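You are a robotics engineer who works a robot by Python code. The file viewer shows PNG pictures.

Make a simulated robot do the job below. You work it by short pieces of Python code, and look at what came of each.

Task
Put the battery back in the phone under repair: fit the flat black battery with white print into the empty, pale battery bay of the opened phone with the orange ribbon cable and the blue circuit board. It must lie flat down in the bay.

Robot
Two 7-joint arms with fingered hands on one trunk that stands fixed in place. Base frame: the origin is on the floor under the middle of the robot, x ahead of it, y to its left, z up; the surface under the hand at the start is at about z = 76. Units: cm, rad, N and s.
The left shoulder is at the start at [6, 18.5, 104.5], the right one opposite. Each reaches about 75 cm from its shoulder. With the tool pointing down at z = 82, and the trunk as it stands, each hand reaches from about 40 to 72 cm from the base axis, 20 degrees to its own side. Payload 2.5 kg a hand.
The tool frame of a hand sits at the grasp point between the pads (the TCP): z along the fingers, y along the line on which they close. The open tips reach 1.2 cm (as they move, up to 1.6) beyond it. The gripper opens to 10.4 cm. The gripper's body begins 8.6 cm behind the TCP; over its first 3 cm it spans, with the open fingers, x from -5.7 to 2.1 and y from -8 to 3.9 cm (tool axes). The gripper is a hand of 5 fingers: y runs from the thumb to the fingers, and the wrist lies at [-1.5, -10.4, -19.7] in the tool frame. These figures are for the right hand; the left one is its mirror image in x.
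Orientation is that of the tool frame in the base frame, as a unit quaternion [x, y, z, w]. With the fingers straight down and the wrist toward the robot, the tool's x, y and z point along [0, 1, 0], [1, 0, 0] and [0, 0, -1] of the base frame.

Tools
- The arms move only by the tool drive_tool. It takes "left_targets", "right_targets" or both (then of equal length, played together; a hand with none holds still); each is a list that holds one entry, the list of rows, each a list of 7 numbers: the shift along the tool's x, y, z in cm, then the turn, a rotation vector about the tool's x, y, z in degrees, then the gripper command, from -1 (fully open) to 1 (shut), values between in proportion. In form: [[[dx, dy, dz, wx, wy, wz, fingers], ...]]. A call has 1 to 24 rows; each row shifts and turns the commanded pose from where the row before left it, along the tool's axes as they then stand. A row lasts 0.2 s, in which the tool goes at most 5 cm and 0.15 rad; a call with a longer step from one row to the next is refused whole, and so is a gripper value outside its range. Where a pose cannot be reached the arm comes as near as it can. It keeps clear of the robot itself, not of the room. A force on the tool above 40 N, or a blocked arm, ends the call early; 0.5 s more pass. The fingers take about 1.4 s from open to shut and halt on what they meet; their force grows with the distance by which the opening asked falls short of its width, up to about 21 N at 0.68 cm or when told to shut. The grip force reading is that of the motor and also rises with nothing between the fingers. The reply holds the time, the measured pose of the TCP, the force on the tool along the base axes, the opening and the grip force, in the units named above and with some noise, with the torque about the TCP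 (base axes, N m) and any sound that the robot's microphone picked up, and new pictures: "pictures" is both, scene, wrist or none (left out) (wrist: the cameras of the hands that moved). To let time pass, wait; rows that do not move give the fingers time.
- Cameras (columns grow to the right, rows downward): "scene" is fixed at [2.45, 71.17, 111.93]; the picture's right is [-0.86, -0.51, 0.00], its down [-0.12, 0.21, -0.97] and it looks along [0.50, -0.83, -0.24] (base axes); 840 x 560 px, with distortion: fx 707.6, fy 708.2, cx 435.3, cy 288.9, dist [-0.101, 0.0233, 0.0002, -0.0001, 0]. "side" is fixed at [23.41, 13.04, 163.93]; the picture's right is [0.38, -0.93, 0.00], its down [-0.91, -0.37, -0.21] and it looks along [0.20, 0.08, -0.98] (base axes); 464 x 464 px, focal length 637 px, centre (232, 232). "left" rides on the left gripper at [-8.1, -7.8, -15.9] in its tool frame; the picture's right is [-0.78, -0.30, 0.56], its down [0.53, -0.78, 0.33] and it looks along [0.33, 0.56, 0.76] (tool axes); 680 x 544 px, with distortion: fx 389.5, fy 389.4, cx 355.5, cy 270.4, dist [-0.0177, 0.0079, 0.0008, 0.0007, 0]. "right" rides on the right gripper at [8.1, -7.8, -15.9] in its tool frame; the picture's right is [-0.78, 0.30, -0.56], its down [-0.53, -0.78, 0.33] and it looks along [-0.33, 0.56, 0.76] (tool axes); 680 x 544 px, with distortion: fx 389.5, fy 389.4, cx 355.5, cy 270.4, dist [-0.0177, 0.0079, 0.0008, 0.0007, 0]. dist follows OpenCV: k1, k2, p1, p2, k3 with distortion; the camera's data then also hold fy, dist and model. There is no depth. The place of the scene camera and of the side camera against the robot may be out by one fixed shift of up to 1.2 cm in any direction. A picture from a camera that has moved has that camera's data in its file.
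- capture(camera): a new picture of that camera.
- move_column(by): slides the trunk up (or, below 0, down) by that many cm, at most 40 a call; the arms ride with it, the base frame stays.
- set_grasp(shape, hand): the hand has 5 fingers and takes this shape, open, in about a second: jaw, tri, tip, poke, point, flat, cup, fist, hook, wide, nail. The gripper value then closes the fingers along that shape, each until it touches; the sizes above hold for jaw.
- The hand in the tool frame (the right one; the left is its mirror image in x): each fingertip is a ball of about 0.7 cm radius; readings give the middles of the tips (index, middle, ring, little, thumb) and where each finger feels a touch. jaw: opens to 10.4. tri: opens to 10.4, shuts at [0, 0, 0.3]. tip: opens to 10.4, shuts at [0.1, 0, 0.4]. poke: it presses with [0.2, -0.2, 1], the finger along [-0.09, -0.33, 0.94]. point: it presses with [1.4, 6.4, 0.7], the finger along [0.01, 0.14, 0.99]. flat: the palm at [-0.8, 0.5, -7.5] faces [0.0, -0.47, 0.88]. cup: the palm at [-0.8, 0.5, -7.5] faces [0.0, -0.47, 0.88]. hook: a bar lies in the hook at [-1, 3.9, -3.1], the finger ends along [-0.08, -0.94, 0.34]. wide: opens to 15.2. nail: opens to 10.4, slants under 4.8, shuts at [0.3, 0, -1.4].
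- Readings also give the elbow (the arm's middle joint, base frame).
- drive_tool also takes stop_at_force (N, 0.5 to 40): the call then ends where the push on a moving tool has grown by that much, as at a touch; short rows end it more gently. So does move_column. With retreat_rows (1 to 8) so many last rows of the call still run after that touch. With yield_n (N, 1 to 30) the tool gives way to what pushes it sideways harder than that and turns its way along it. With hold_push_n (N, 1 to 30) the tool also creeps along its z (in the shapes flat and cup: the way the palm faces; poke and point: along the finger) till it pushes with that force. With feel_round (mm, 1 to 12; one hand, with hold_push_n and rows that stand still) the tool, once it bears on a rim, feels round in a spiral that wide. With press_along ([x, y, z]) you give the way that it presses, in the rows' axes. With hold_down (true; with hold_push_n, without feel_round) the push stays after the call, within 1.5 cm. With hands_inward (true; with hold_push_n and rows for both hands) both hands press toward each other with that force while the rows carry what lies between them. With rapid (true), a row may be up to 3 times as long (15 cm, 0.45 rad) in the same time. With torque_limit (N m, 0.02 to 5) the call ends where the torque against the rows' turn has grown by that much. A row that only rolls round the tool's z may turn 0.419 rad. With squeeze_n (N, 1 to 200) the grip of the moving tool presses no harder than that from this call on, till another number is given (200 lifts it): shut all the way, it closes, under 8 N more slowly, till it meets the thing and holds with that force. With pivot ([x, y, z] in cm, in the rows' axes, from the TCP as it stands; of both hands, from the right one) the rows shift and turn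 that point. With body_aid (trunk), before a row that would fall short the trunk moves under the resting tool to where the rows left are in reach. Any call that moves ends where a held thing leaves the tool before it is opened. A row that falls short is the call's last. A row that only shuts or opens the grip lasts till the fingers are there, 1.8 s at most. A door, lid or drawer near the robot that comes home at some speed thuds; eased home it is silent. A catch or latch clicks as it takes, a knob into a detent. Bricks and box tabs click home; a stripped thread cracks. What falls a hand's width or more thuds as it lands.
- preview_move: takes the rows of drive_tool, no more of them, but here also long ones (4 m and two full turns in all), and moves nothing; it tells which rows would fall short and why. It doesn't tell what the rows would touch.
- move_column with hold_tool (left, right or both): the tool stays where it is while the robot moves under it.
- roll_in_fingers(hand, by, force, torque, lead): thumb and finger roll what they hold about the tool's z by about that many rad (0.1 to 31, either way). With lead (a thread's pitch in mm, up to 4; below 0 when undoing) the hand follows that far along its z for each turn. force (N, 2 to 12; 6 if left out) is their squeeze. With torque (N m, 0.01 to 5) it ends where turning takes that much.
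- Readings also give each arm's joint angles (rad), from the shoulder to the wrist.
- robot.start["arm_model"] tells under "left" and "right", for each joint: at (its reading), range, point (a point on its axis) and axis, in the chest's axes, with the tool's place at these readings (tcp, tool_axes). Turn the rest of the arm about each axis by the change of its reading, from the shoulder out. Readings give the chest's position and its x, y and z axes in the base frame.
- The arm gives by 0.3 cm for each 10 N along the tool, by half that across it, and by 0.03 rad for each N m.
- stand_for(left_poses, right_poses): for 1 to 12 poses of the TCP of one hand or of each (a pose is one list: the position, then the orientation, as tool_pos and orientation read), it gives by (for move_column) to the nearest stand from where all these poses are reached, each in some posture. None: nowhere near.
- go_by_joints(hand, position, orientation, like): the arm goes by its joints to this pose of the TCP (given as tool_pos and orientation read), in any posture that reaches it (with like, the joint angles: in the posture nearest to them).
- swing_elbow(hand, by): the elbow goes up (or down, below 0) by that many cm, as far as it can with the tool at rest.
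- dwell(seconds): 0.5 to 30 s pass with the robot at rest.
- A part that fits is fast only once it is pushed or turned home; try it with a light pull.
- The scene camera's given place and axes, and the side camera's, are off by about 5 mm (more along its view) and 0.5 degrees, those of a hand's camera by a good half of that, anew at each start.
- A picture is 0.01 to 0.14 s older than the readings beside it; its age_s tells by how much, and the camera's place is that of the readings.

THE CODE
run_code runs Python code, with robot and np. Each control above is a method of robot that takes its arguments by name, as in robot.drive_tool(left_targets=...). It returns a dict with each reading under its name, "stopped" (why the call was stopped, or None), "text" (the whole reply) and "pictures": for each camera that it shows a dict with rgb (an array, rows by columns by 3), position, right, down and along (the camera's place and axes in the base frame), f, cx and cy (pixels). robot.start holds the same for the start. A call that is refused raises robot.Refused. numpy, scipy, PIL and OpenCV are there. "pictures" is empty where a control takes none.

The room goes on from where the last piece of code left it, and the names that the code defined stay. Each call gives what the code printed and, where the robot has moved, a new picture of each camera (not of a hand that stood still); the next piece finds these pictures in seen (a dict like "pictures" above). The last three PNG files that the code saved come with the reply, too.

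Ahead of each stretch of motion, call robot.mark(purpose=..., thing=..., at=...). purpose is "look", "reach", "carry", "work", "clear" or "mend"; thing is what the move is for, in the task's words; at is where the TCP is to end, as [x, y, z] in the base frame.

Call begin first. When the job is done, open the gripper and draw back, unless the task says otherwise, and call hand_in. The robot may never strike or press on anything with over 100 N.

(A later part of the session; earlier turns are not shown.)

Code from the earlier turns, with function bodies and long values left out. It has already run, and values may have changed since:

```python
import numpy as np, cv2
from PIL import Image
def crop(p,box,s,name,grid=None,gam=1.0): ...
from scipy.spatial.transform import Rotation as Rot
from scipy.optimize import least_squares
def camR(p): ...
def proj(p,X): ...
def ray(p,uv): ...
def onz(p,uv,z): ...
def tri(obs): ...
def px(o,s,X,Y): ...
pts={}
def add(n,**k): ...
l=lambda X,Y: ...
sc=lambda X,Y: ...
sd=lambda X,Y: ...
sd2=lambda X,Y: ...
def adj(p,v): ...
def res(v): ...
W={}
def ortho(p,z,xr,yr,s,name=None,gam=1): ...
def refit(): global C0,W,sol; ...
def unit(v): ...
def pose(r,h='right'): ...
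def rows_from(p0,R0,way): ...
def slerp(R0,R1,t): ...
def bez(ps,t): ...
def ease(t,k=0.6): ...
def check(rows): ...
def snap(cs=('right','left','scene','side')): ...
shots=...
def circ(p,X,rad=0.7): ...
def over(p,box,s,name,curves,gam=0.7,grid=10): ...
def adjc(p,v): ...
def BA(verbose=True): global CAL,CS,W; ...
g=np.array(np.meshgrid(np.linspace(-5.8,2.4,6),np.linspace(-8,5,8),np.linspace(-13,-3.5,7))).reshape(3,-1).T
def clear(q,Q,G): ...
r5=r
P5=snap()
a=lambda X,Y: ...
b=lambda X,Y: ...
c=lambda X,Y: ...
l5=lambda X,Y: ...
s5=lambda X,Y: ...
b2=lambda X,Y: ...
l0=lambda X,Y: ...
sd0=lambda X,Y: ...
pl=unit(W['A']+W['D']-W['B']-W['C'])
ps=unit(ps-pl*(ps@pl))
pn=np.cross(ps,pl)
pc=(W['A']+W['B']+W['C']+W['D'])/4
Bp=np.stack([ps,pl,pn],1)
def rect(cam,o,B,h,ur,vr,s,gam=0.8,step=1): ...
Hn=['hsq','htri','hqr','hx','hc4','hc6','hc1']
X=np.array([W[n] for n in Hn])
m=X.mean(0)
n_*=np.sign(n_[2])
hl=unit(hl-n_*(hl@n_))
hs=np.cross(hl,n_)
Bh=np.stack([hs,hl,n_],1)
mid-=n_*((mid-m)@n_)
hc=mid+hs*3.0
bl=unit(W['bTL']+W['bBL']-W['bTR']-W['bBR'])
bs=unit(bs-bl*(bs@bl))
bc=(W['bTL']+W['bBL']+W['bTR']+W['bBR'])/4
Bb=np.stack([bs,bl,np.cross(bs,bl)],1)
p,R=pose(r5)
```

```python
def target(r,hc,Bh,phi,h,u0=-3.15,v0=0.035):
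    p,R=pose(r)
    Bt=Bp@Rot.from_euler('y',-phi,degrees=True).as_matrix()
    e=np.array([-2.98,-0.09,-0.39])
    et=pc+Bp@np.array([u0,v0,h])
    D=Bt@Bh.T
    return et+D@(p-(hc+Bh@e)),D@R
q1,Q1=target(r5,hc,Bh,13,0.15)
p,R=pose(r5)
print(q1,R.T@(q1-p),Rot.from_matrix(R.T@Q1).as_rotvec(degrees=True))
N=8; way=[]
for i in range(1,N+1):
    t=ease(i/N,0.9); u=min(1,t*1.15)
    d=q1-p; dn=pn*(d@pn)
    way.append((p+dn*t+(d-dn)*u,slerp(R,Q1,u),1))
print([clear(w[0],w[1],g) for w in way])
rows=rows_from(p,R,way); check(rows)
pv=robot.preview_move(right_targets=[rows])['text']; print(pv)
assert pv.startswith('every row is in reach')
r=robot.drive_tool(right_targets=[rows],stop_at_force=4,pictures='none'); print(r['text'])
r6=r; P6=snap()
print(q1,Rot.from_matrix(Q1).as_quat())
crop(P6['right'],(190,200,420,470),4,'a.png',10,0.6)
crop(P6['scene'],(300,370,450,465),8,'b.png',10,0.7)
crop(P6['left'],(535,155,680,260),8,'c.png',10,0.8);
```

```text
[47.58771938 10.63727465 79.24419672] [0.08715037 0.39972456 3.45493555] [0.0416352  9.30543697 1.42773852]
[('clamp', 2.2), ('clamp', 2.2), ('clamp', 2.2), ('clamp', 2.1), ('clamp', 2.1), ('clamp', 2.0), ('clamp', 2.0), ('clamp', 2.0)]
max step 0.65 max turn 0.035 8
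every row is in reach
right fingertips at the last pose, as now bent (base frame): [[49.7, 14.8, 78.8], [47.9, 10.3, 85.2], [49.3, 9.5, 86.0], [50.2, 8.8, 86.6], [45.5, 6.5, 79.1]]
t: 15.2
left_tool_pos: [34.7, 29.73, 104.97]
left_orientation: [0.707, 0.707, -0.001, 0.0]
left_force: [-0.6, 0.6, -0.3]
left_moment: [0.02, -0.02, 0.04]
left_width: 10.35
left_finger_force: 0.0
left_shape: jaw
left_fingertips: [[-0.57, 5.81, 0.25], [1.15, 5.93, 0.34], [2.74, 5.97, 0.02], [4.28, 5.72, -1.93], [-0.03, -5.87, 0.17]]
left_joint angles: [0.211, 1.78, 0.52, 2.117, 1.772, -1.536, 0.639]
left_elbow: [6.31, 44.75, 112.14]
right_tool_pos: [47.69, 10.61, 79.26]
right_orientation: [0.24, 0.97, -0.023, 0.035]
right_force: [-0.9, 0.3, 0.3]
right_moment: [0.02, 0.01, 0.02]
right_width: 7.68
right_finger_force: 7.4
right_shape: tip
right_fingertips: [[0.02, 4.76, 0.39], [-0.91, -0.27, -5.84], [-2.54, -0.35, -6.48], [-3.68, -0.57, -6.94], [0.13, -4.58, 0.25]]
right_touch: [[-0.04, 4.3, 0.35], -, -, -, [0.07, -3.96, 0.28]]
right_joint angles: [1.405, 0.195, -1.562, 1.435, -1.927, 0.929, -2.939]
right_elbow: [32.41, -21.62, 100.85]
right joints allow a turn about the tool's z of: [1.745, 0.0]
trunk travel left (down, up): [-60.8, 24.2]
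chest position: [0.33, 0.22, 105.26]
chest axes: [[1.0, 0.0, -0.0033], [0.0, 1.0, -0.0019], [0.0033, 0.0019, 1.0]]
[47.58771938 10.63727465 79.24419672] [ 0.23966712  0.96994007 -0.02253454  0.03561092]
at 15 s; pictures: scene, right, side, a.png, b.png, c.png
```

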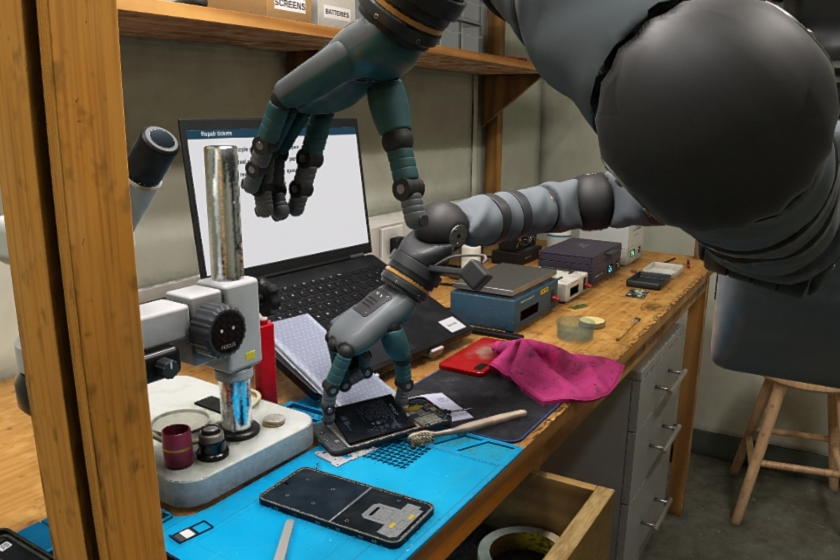

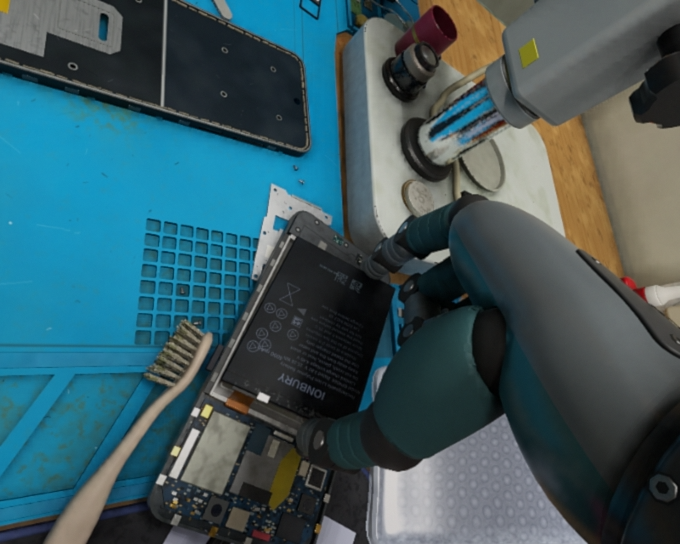

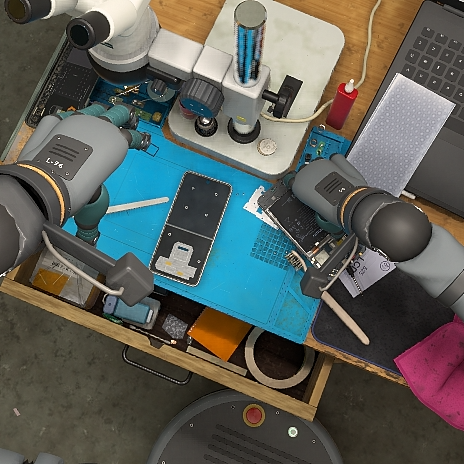

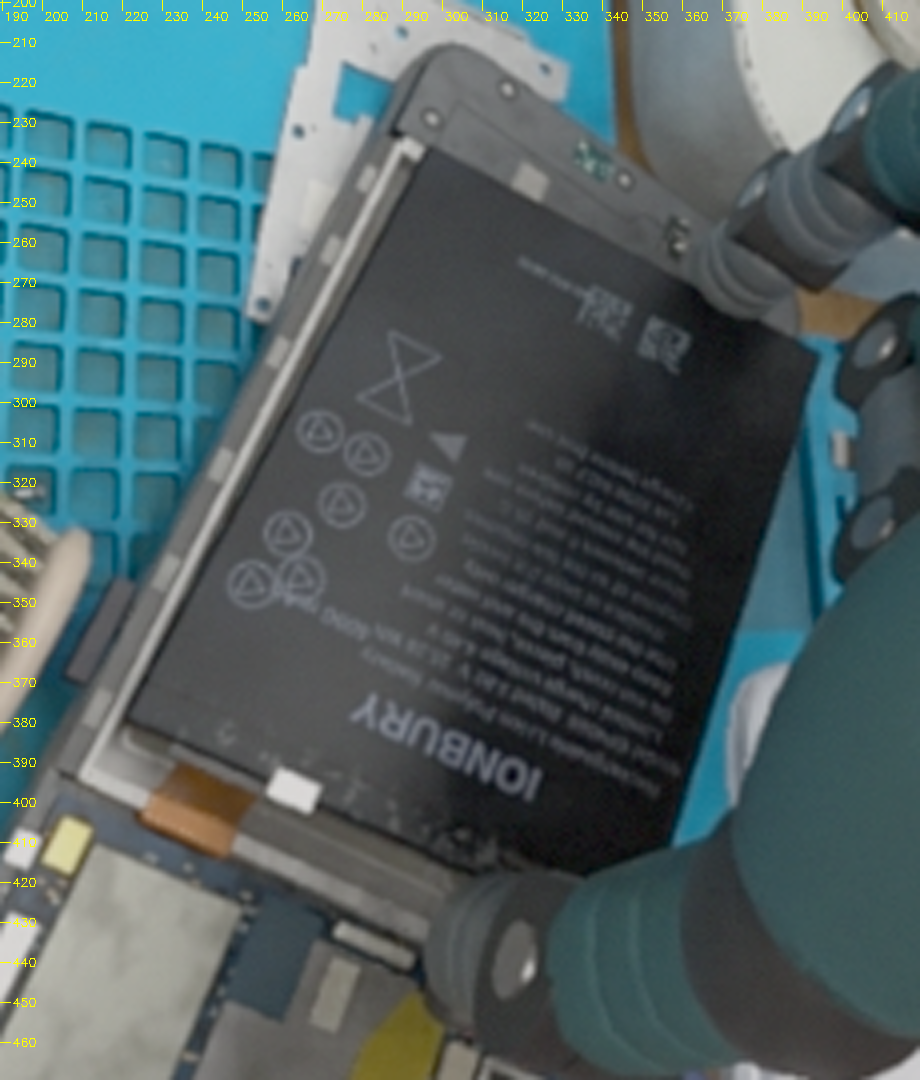

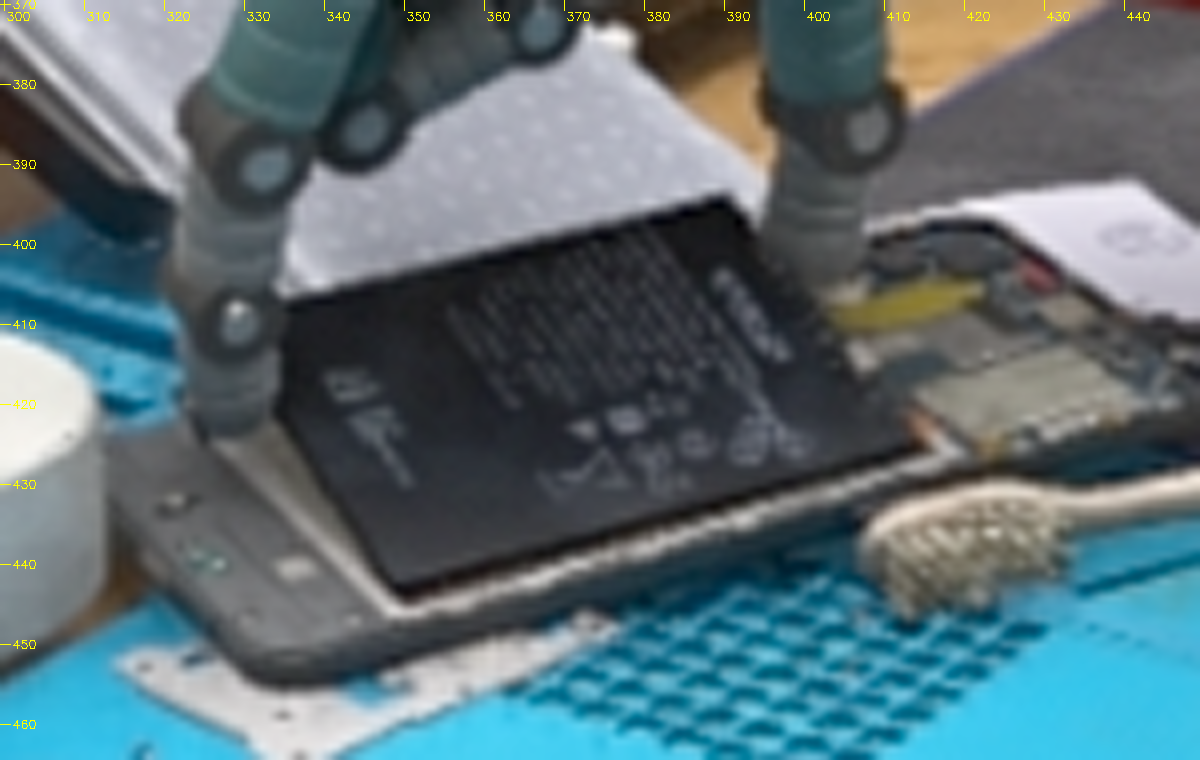

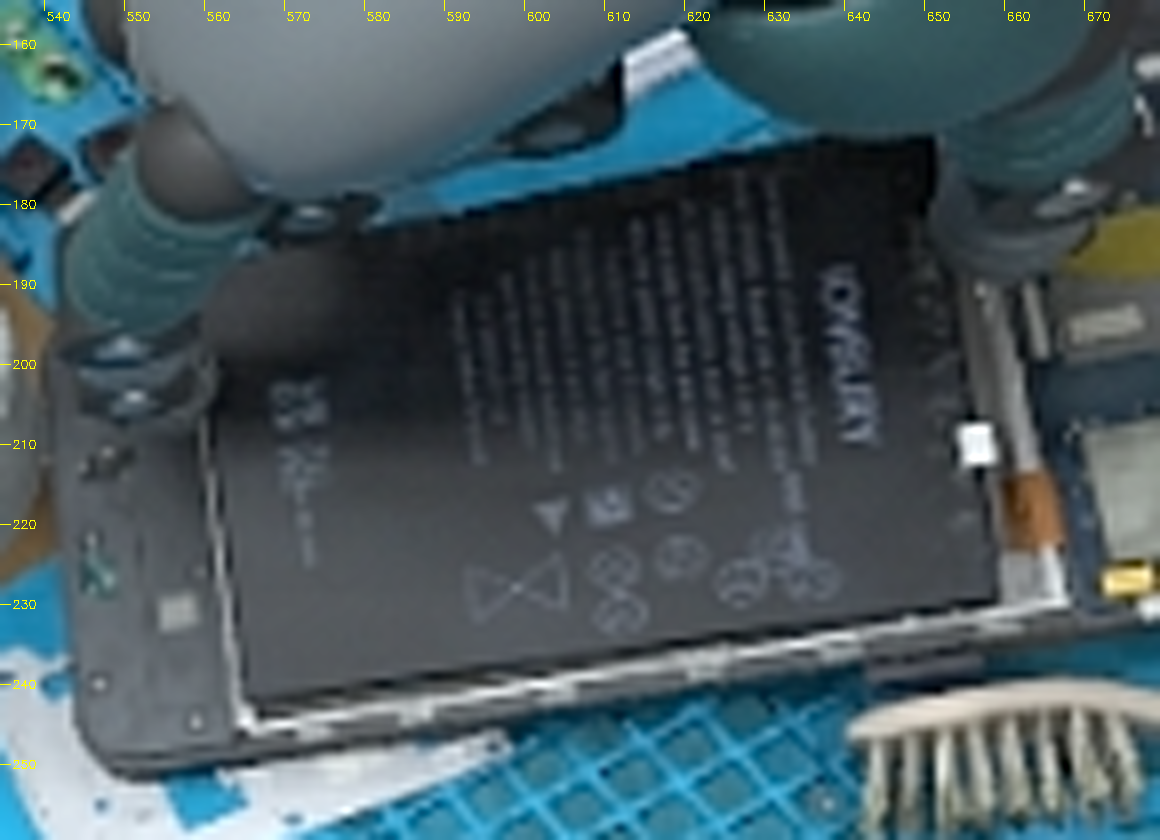

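```python
a=lambda X,Y:px((190,200),4,X,Y); s6=lambda X,Y:px((300,370),8,X,Y); l6=lambda X,Y:px((535,155),8,X,Y)
def resect(cam,obs):
    f=lambda v:np.r_[np.concatenate([(proj(adjc(cam,v),W[n])[0]-uv)/0.4 for n,uv in obs.items()]),v[:3]/0.05,np.degrees(v[3:])/0.1]
    so=least_squares(f,np.zeros(6)); print(so.x[:3].round(2),np.degrees(so.x[3:]).round(2),np.abs(so.fun[:-6]*0.4).max().round(1)); return adjc(cam,so.x)
cr=resect(adjc(P6['right'],CAL['right']),dict(sc1=a(431,118),sc2=a(507,89),h2=a(545,69),h3=a(299,131),green=a(592,160),gold=a(68,845),C=a(68,778)))
cl=resect(adjc(P6['left'],CAL['left']),dict(sc1=l6(196,720),sc2=l6(99,683),sq=l6(177,612),green=l6(98,573),h3=l6(294,819),gold=l6(1128,579)))
csn=dict(CS['scene']); csn['rgb']=P6['scene']['rgb']
M={n:(W[n]-hc)@Bh for n in Hn+['hcon']}
ob={'hsq':(a(429,487),l6(608,506),s6(626,419)),'htri':(a(450,445),l6(552,513),s6(583,429)),'hqr':(a(664,344),l6(299,402),s6(346,385)),'hx':(a(399,378),l6(519,588),s6(584,477)),
'hc4':(a(412,537),l6(672,490),s6(665,408)),'hc6':(a(251,584),l6(813,579),s6(789,443)),'hc1':(a(319,431),l6(621,614),s6(672,480)),'hcon':(a(294,790),l6(977,444),None)}
def f(v):
    B=Bp@Rot.from_rotvec(v[3:]).as_matrix(); o=pc+Bp@v[:3]
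    return np.concatenate([(proj(c_,o+B@M[n])[0]-uv)/w for n in ob for c_,uv,w in zip((cr,cl,csn),ob[n],(0.4,0.4,0.5)) if uv is not None])
so=least_squares(f,[0,0,1,0,-0.2,0],loss='soft_l1'); print(so.x[:3].round(2),np.degrees(so.x[3:]).round(1),np.abs(so.fun).max())
Bh6=Bp@Rot.from_rotvec(so.x[3:]).as_matrix(); hc6=pc+Bp@so.x[:3]
for n_ in (0,-0.39):
    print([((hc6+Bh6@[u,v,n_]-pc)@Bp).round(2) for u in (-2.98,3.08) for v in (4.04,-4.16)])
p,R=pose(r6)
for t in (0,4): X=p+R@np.array(r6['right_fingertips'][t]); print(((X-hc6)@Bh6).round(2),((X-pc)@Bp).round(2))
bay=[pc+Bp@[u,v,0] for u,v in ((-3.35,4.32),(3.1,4.32),(3.1,-4.25),(-3.35,-4.25))]
face=lambda n_:[hc6+Bh6@[u,v,n_] for u,v in ((-2.98,4.04),(3.08,4.04),(3.08,-4.16),(-2.98,-4.16))]
over(csn,(320,385,430,455),11,'a.png',[(proj(csn,bay),(0,255,0)),(proj(csn,face(0)),(255,0,0)),(proj(csn,face(-0.39)),(0,128,255))],0.5)
over(cr,(200,220,400,440),5,'b.png',[(proj(cr,bay),(0,255,0)),(proj(cr,face(0)),(255,0,0)),(proj(cr,face(-0.39)),(0,128,255))],0.5);
```

```text
[-0.02 -0.05 -0.03] [ 0.11 -0.05 -0.01] 1.2
[0.   0.01 0.  ] [-0.01  0.01  0.04] 0.4
[-0.36  0.25  1.13] [ -0.6 -12.3  -1.5] 1.1821344233901527
[array([-3.16,  4.36,  0.47]), array([-3.39, -3.84,  0.52]), array([2.76, 4.21, 1.76]), array([ 2.53, -3.99,  1.81])]
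[array([-3.08,  4.35,  0.08]), array([-3.3 , -3.84,  0.14]), array([2.84, 4.2 , 1.37]), array([ 2.61, -3.99,  1.43])]
[1.64 4.73 0.01] [1.36 4.93 1.45]
[ 1.64 -4.61  0.1 ] [ 1.09 -4.4   1.6 ]
at 15 s; pictures: a.png, b.png
```

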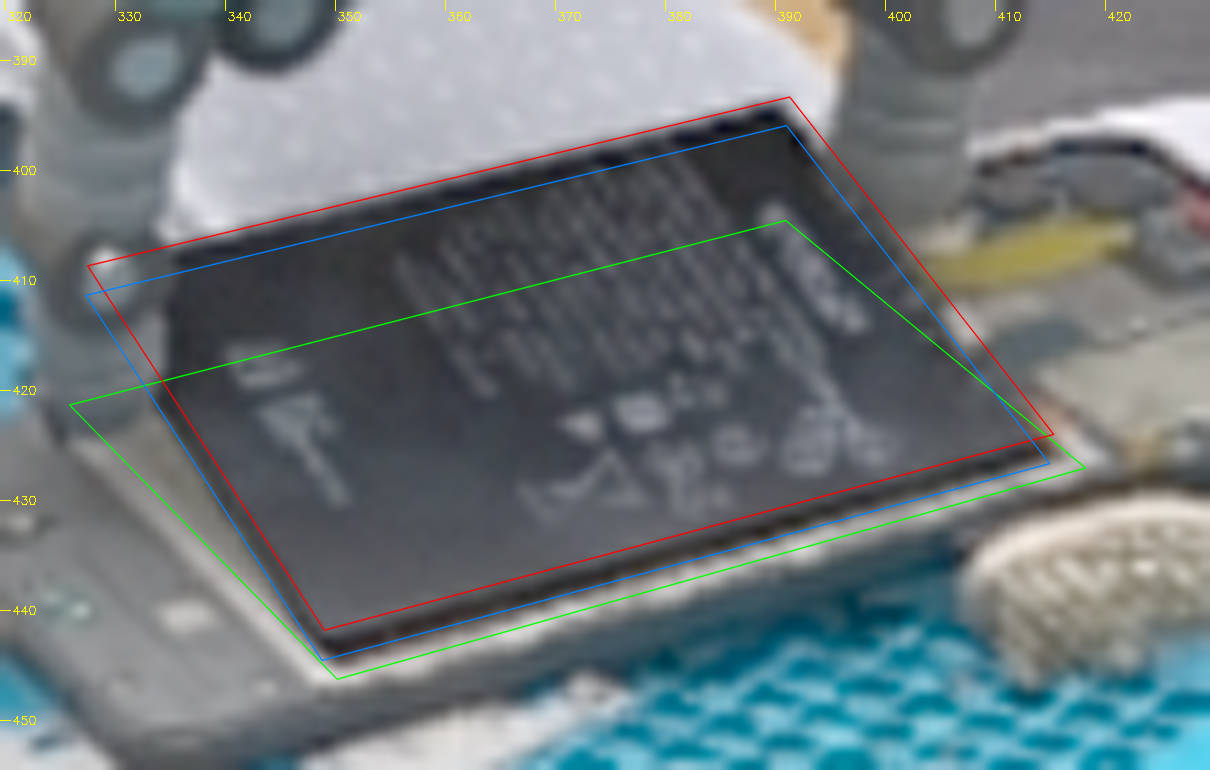

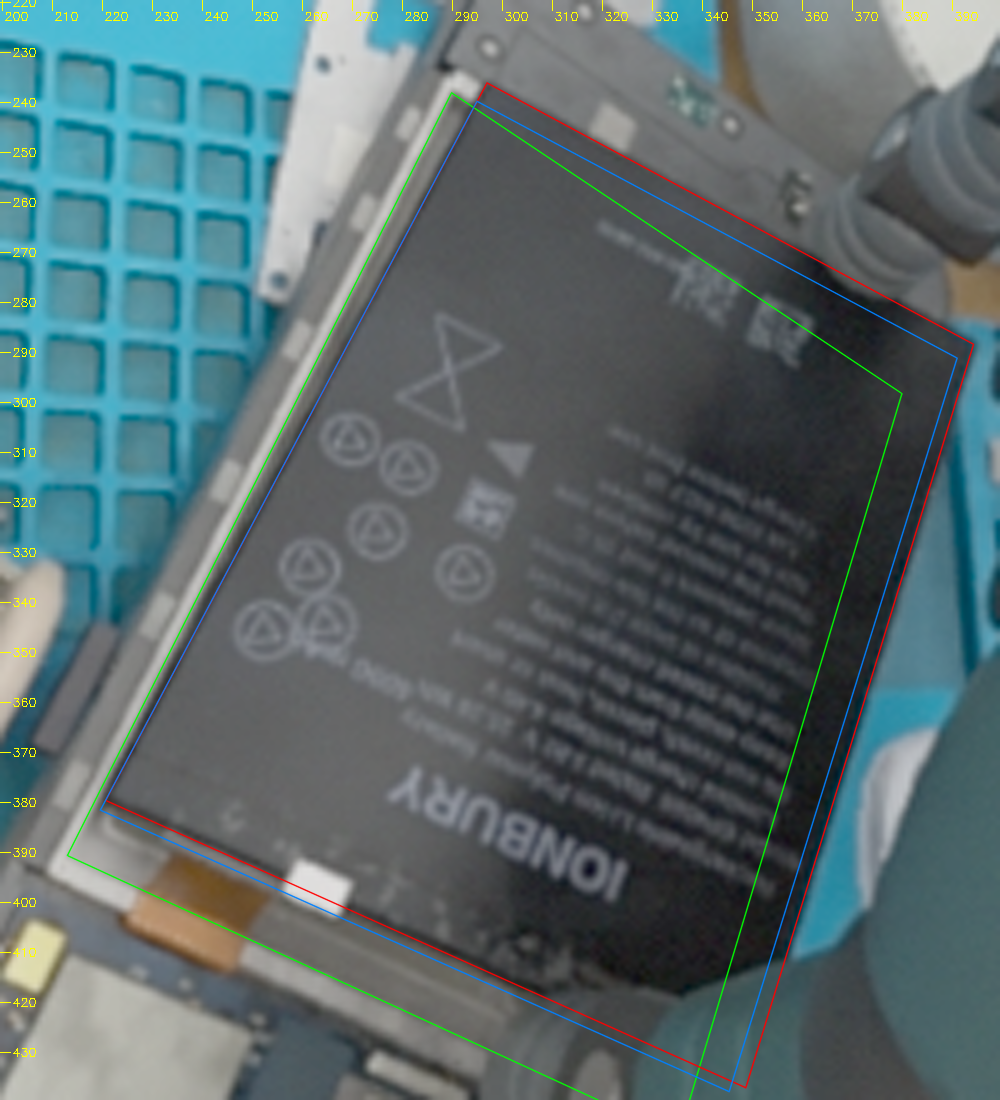

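```python
p,R=pose(r6)
qa,Qa=target(r6,hc6,Bh6,11.5,0.08,u0=-3.14,v0=0.03)
qb,Qb=target(r6,hc6,Bh6,10.3,-0.33,u0=-3.14,v0=0.03)
way=[((p+qa)/2,slerp(R,Qa,0.5),1),(qa,Qa,1),(qa+(qb-qa)*0.35,slerp(Qa,Qb,0.35),1),(qa+(qb-qa)*0.75,slerp(Qa,Qb,0.75),1),(qb,Qb,1)]
rows=rows_from(p,R,way); print(np.round(rows,2))
pv=robot.preview_move(right_targets=[rows])['text']; print(pv)
assert pv.startswith('every row is in reach')
r=robot.drive_tool(right_targets=[rows],stop_at_force=3,pictures='none'); print(r['text'])
r7=r; P7=snap()
print(qb,Rot.from_matrix(Qb).as_quat())
crop(P7['right'],(190,200,420,470),4,'a.png',10,0.6)
crop(P7['scene'],(300,370,450,465),8,'b.png',10,0.7)
crop(P7['left'],(535,155,680,260),8,'c.png',10,0.8);
```

```text
[[-0.04 -0.04  0.05 -0.21  0.39 -0.78  1.  ]
 [-0.04 -0.04  0.05 -0.21  0.39 -0.78  1.  ]
 [-0.01 -0.    0.18 -0.    0.42  0.    1.  ]
 [-0.01 -0.    0.2  -0.    0.48  0.    1.  ]
 [-0.01 -0.    0.13 -0.    0.3   0.    1.  ]]
every row is in reach
right fingertips at the last pose, as now bent (base frame): [[49.8, 14.7, 78.2], [48.2, 10.0, 84.6], [49.6, 9.3, 85.3], [50.5, 8.6, 85.9], [45.6, 6.4, 78.5]]
t: 17.4
left_tool_pos: [34.7, 29.74, 104.97]
left_orientation: [0.707, 0.707, -0.001, 0.0]
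left_force: [0.9, -0.1, -0.6]
left_moment: [0.02, -0.03, 0.0]
left_width: 10.35
left_finger_force: 0.0
left_shape: jaw
left_fingertips: [[-0.57, 5.81, 0.25], [1.15, 5.93, 0.34], [2.74, 5.97, 0.02], [4.28, 5.72, -1.93], [-0.03, -5.87, 0.17]]
left_joint angles: [0.211, 1.778, 0.518, 2.119, 1.77, -1.536, 0.641]
left_elbow: [6.31, 44.75, 112.14]
right_tool_pos: [47.49, 10.46, 78.53]
right_orientation: [0.228, 0.973, -0.017, 0.021]
right_force: [0.0, 0.7, -1.2]
right_moment: [-0.02, 0.02, -0.02]
right_width: 7.74
right_finger_force: 7.1
right_shape: tip
right_fingertips: [[0.02, 4.76, 0.39], [-0.91, -0.27, -5.84], [-2.54, -0.35, -6.48], [-3.68, -0.57, -6.94], [-0.02, -4.58, 0.26]]
right_touch: [[-0.07, 4.27, 0.28], -, -, -, [-0.08, -3.95, 0.34]]
right_joint angles: [1.456, 0.202, -1.656, 1.407, -1.801, 0.829, -2.993]
right_elbow: [32.53, -22.01, 102.06]
right joints allow a turn about the tool's z of: [1.745, 0.0]
trunk travel left (down, up): [-60.8, 24.2]
chest position: [0.45, 0.31, 105.38]
chest axes: [[1.0, 0.0, -0.0033], [0.0, 1.0, -0.0019], [0.0033, 0.0019, 1.0]]
[47.77397069 10.45358907 78.67022472] [ 0.22706068  0.97357312 -0.01575638  0.01872312]
at 17 s; pictures: scene, right, side, a.png, b.png, c.png
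```

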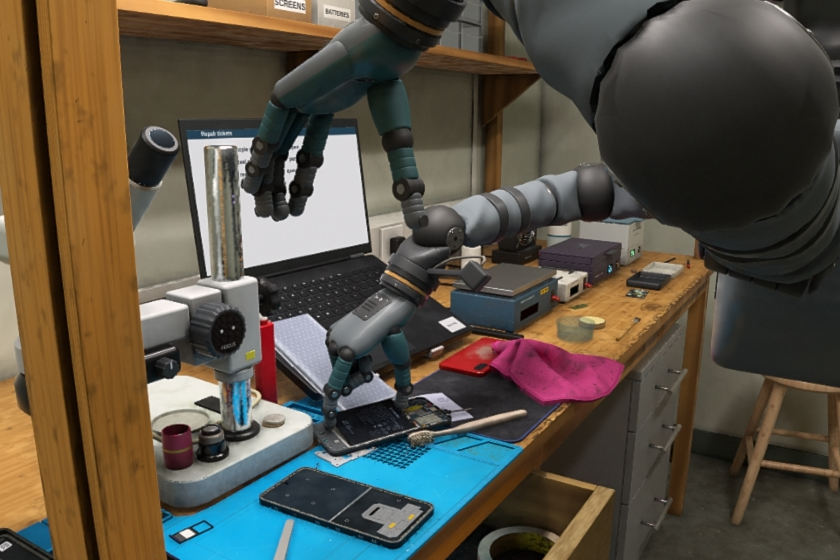

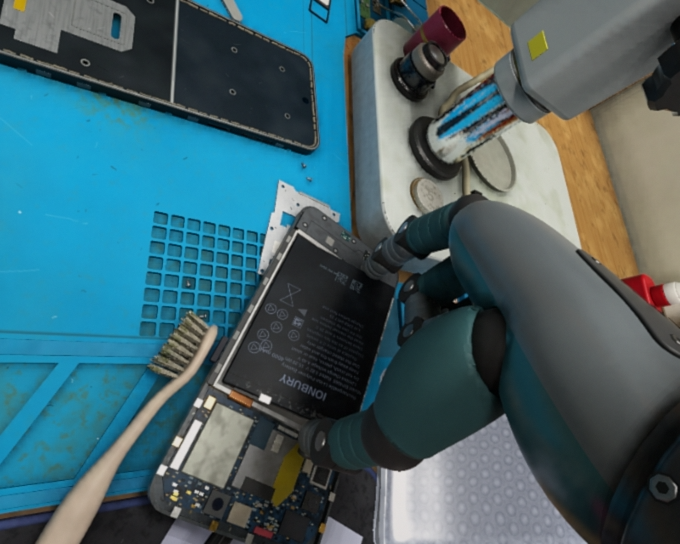

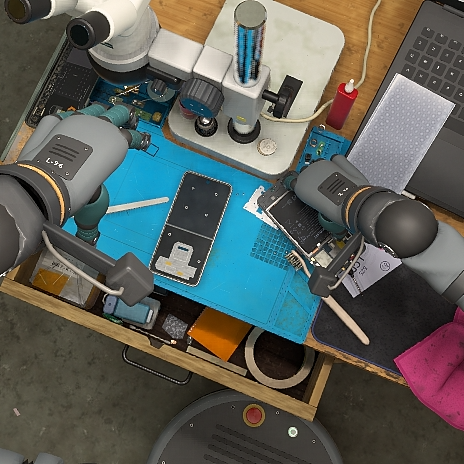

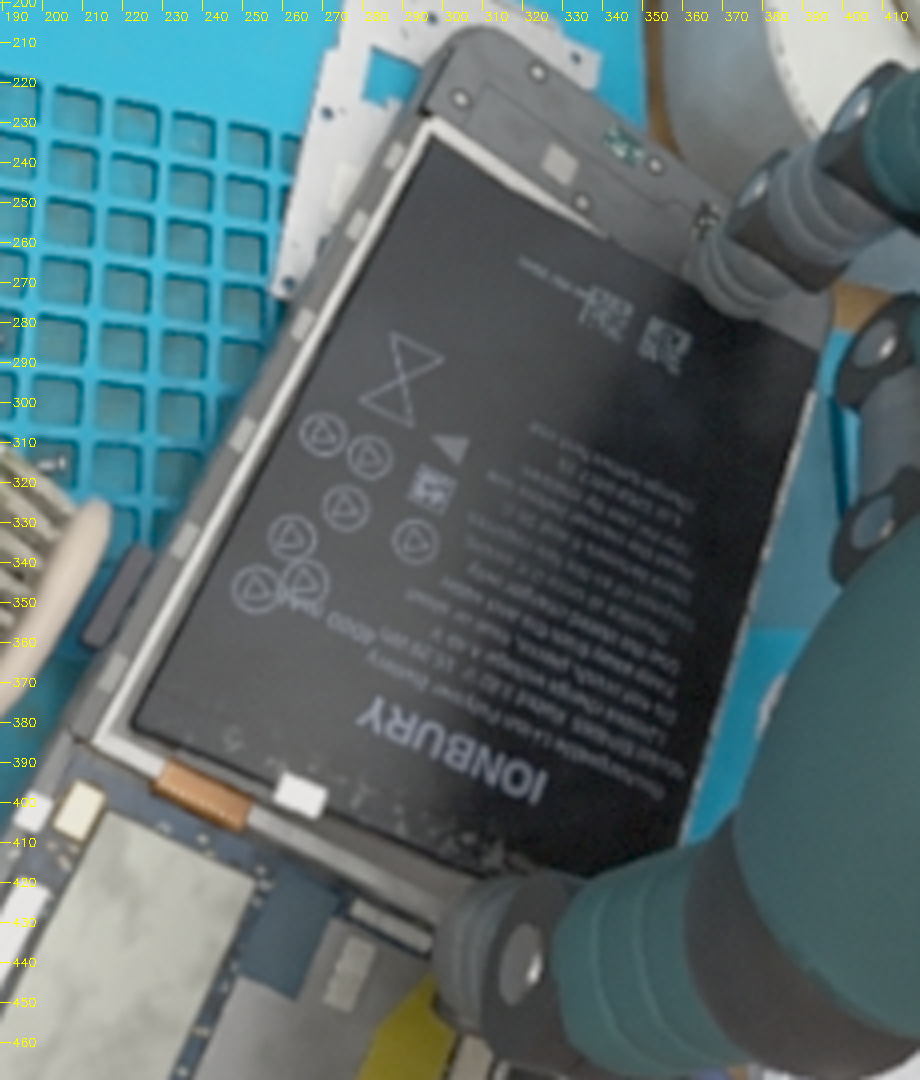

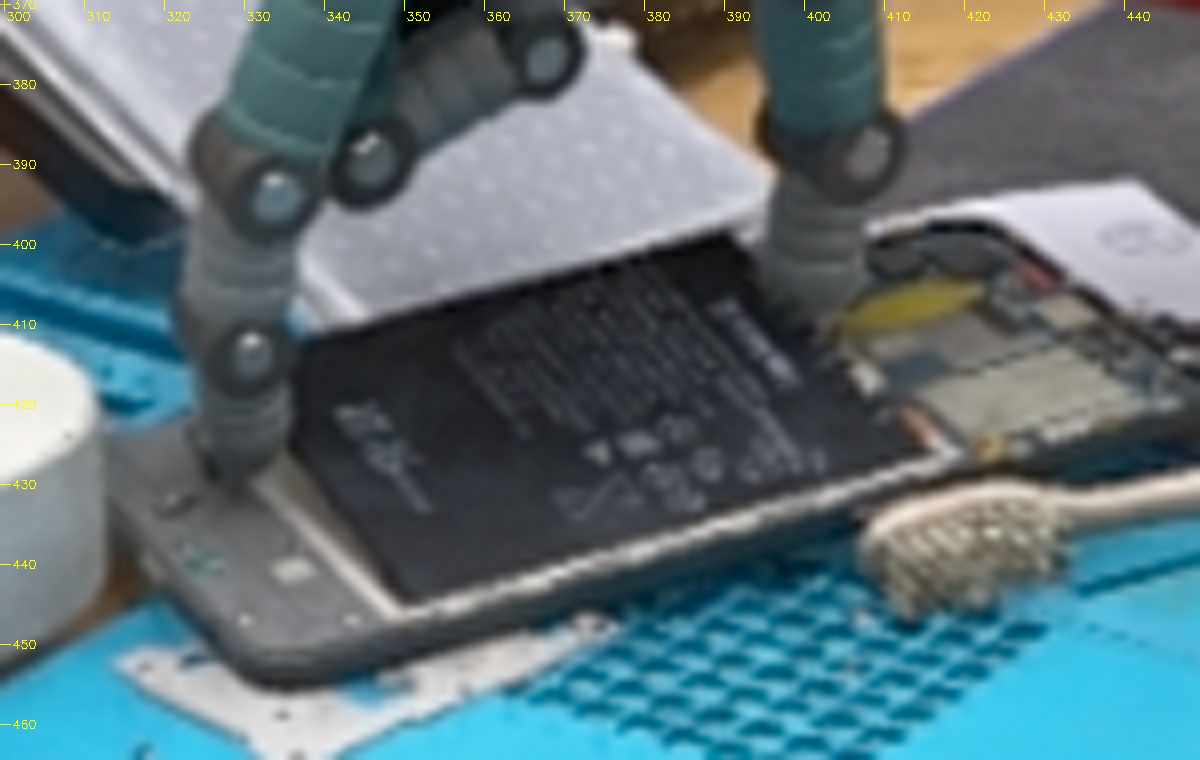

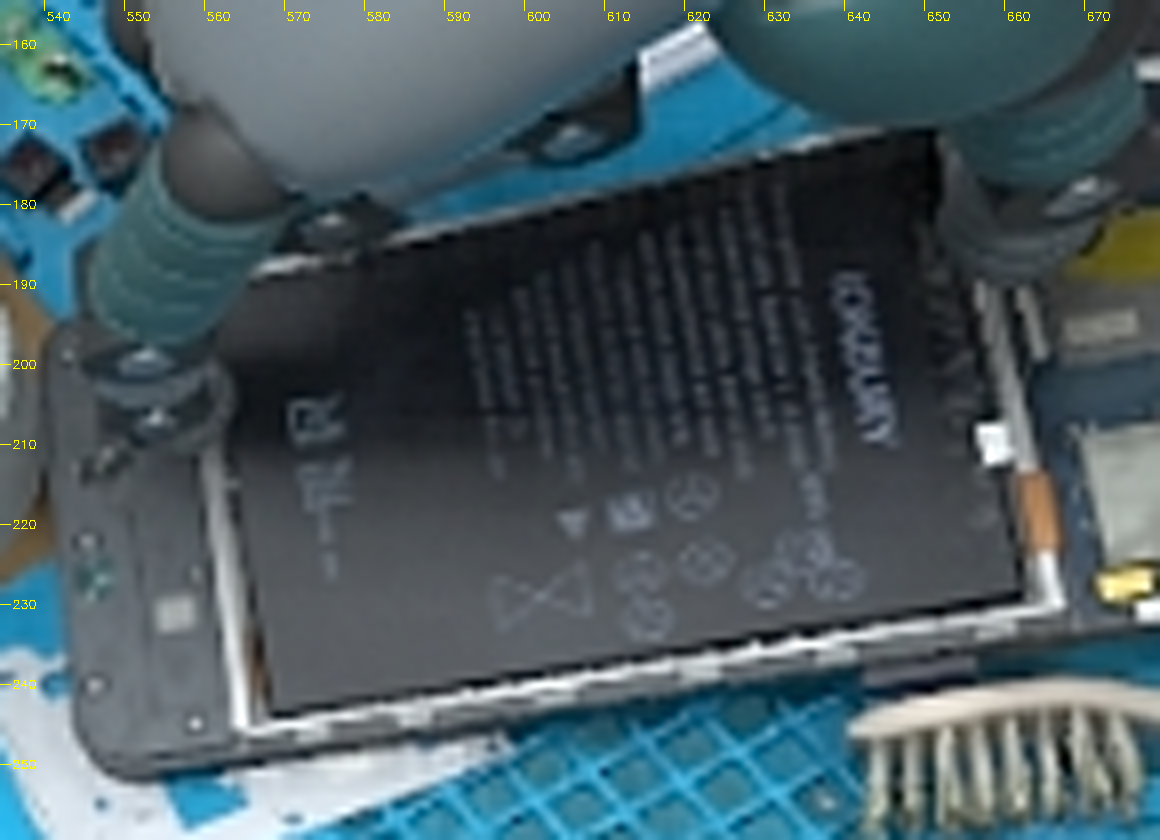

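```python
cr=resect(adjc(P7['right'],CAL['right']),dict(sc1=a(462,99),sc2=a(538,72),h2=a(577,58),h3=a(327,113),green=a(624,146),sq=a(560,162),gold=a(79,811)))
cl=resect(adjc(P7['left'],CAL['left']),dict(sc1=l6(195,723),sc2=l6(96,685),sq=l6(175,614),green=l6(94,579),h3=l6(293,821),gold=l6(1125,582)))
csn=dict(CS['scene']); csn['rgb']=P7['scene']['rgb']
ob={'hsq':(a(433,488),l6(630,513),s6(640,441)),'htri':(a(452,448),l6(574,521),s6(598,452)),'hqr':(a(665,345),l6(317,419),s6(355,414)),'hx':(a(403,380),l6(541,595),s6(595,500)),
'hc4':(a(415,541),l6(692,497),s6(678,430)),'hc6':(a(256,588),l6(838,579),s6(803,460)),'hc1':(a(323,435),l6(646,618),s6(685,500)),'hcon':(a(300,795),l6(994,443),s6(866,378))}
so=least_squares(f,[0,0,1,0,-0.2,0],loss='soft_l1'); print(so.x[:3].round(2),np.degrees(so.x[3:]).round(1),np.abs(so.fun).max())
Bh7=Bp@Rot.from_rotvec(so.x[3:]).as_matrix(); hc7=pc+Bp@so.x[:3]
for n_ in (0,-0.39):
    print([((hc7+Bh7@[u,v,n_]-pc)@Bp).round(2) for u in (-2.98,3.08) for v in (4.04,-4.16)])
p,R=pose(r7)
for t in (0,4): X=p+R@np.array(r7['right_fingertips'][t]); print(((X-hc7)@Bh7).round(2),((X-pc)@Bp).round(2))
Image.fromarray(rect(cr,pc,Bp,0,(-4.5,4.5),(-5.5,5.5),100,0.6)).save('a.png')
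```

```text
[-0.03  0.03 -0.05] [-0.04 -0.04  0.05] 1.1
[ 0.01 -0.   -0.  ] [0.04 0.04 0.03] 0.4
[-0.32  0.05  0.63] [ 0.3 -9.5  0.5] 1.7911350500484104
[array([-3.3 ,  4.07,  0.16]), array([-3.22, -4.13,  0.12]), array([2.68, 4.12, 1.16]), array([ 2.76, -4.08,  1.11])]
[array([-3.23,  4.07, -0.23]), array([-3.15, -4.13, -0.27]), array([2.75, 4.12, 0.77]), array([ 2.83, -4.08,  0.73])]
[ 1.44  4.66 -0.14] [1.08 4.73 0.75]
[ 1.49 -4.68 -0.01] [ 1.2  -4.61  0.84]
at 17 s; pictures: a.png
```

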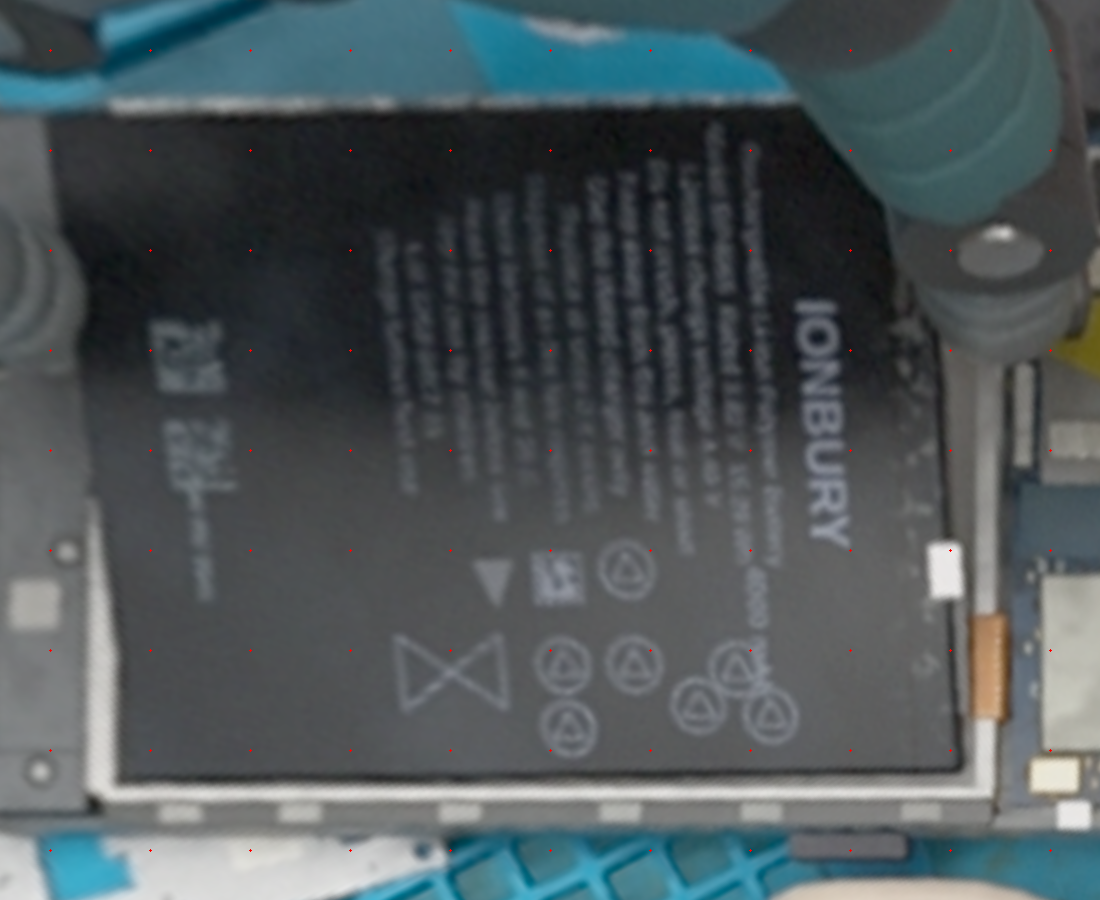

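```python
robot.mark(purpose='clear',thing='black battery',at=list(map(float,p)))
r=robot.drive_tool(right_targets=[[[0,0,0,0,0,0,-0.8],[0,0,0,0,0,0,-0.8]]],pictures='none'); print(r['text'])
r8=r; P8=snap()
crop(P8['right'],(190,200,420,470),4,'a.png',10,0.6)
crop(P8['scene'],(300,370,450,465),8,'b.png',10,0.7)
crop(P8['left'],(535,155,680,260),8,'c.png',10,0.8);
```

```text
t: 19.1
left_tool_pos: [34.7, 29.74, 104.97]
left_orientation: [0.707, 0.707, -0.001, 0.0]
left_force: [-1.4, 0.7, 0.7]
left_mean force: [0.17, 0.11, 0.26]
left_moment: [0.0, -0.01, 0.03]
left_width: 10.35
left_finger_force: 0.2
left_shape: jaw
left_fingertips: [[-0.57, 5.81, 0.25], [1.15, 5.93, 0.34], [2.74, 5.97, 0.02], [4.28, 5.72, -1.93], [-0.03, -5.87, 0.17]]
left_joint angles: [0.211, 1.778, 0.518, 2.119, 1.77, -1.536, 0.639]
left_elbow: [6.31, 44.75, 112.14]
right_tool_pos: [47.5, 10.45, 78.54]
right_orientation: [0.228, 0.973, -0.017, 0.021]
right_force: [-0.2, -0.5, 0.5]
right_mean force: [-0.01, -0.05, -0.14]
right_moment: [0.0, 0.0, -0.01]
right_width: 9.53
right_finger_force: 0.0
right_shape: tip
right_fingertips: [[-0.02, 5.37, 0.37], [-0.86, -0.39, -4.69], [-2.49, -0.75, -5.62], [-3.61, -0.78, -6.37], [0.01, -5.53, 0.27]]
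right_joint angles: [1.456, 0.202, -1.656, 1.407, -1.801, 0.829, -2.993]
right_elbow: [32.53, -22.01, 102.06]
right joints allow a turn about the tool's z of: [1.745, 0.0]
trunk travel left (down, up): [-60.8, 24.2]
chest position: [0.44, 0.31, 105.38]
chest axes: [[1.0, 0.0, -0.0033], [0.0, 1.0, -0.0019], [0.0033, 0.0019, 1.0]]
at 19 s; pictures: scene, right, side, a.png, b.png, c.png
```

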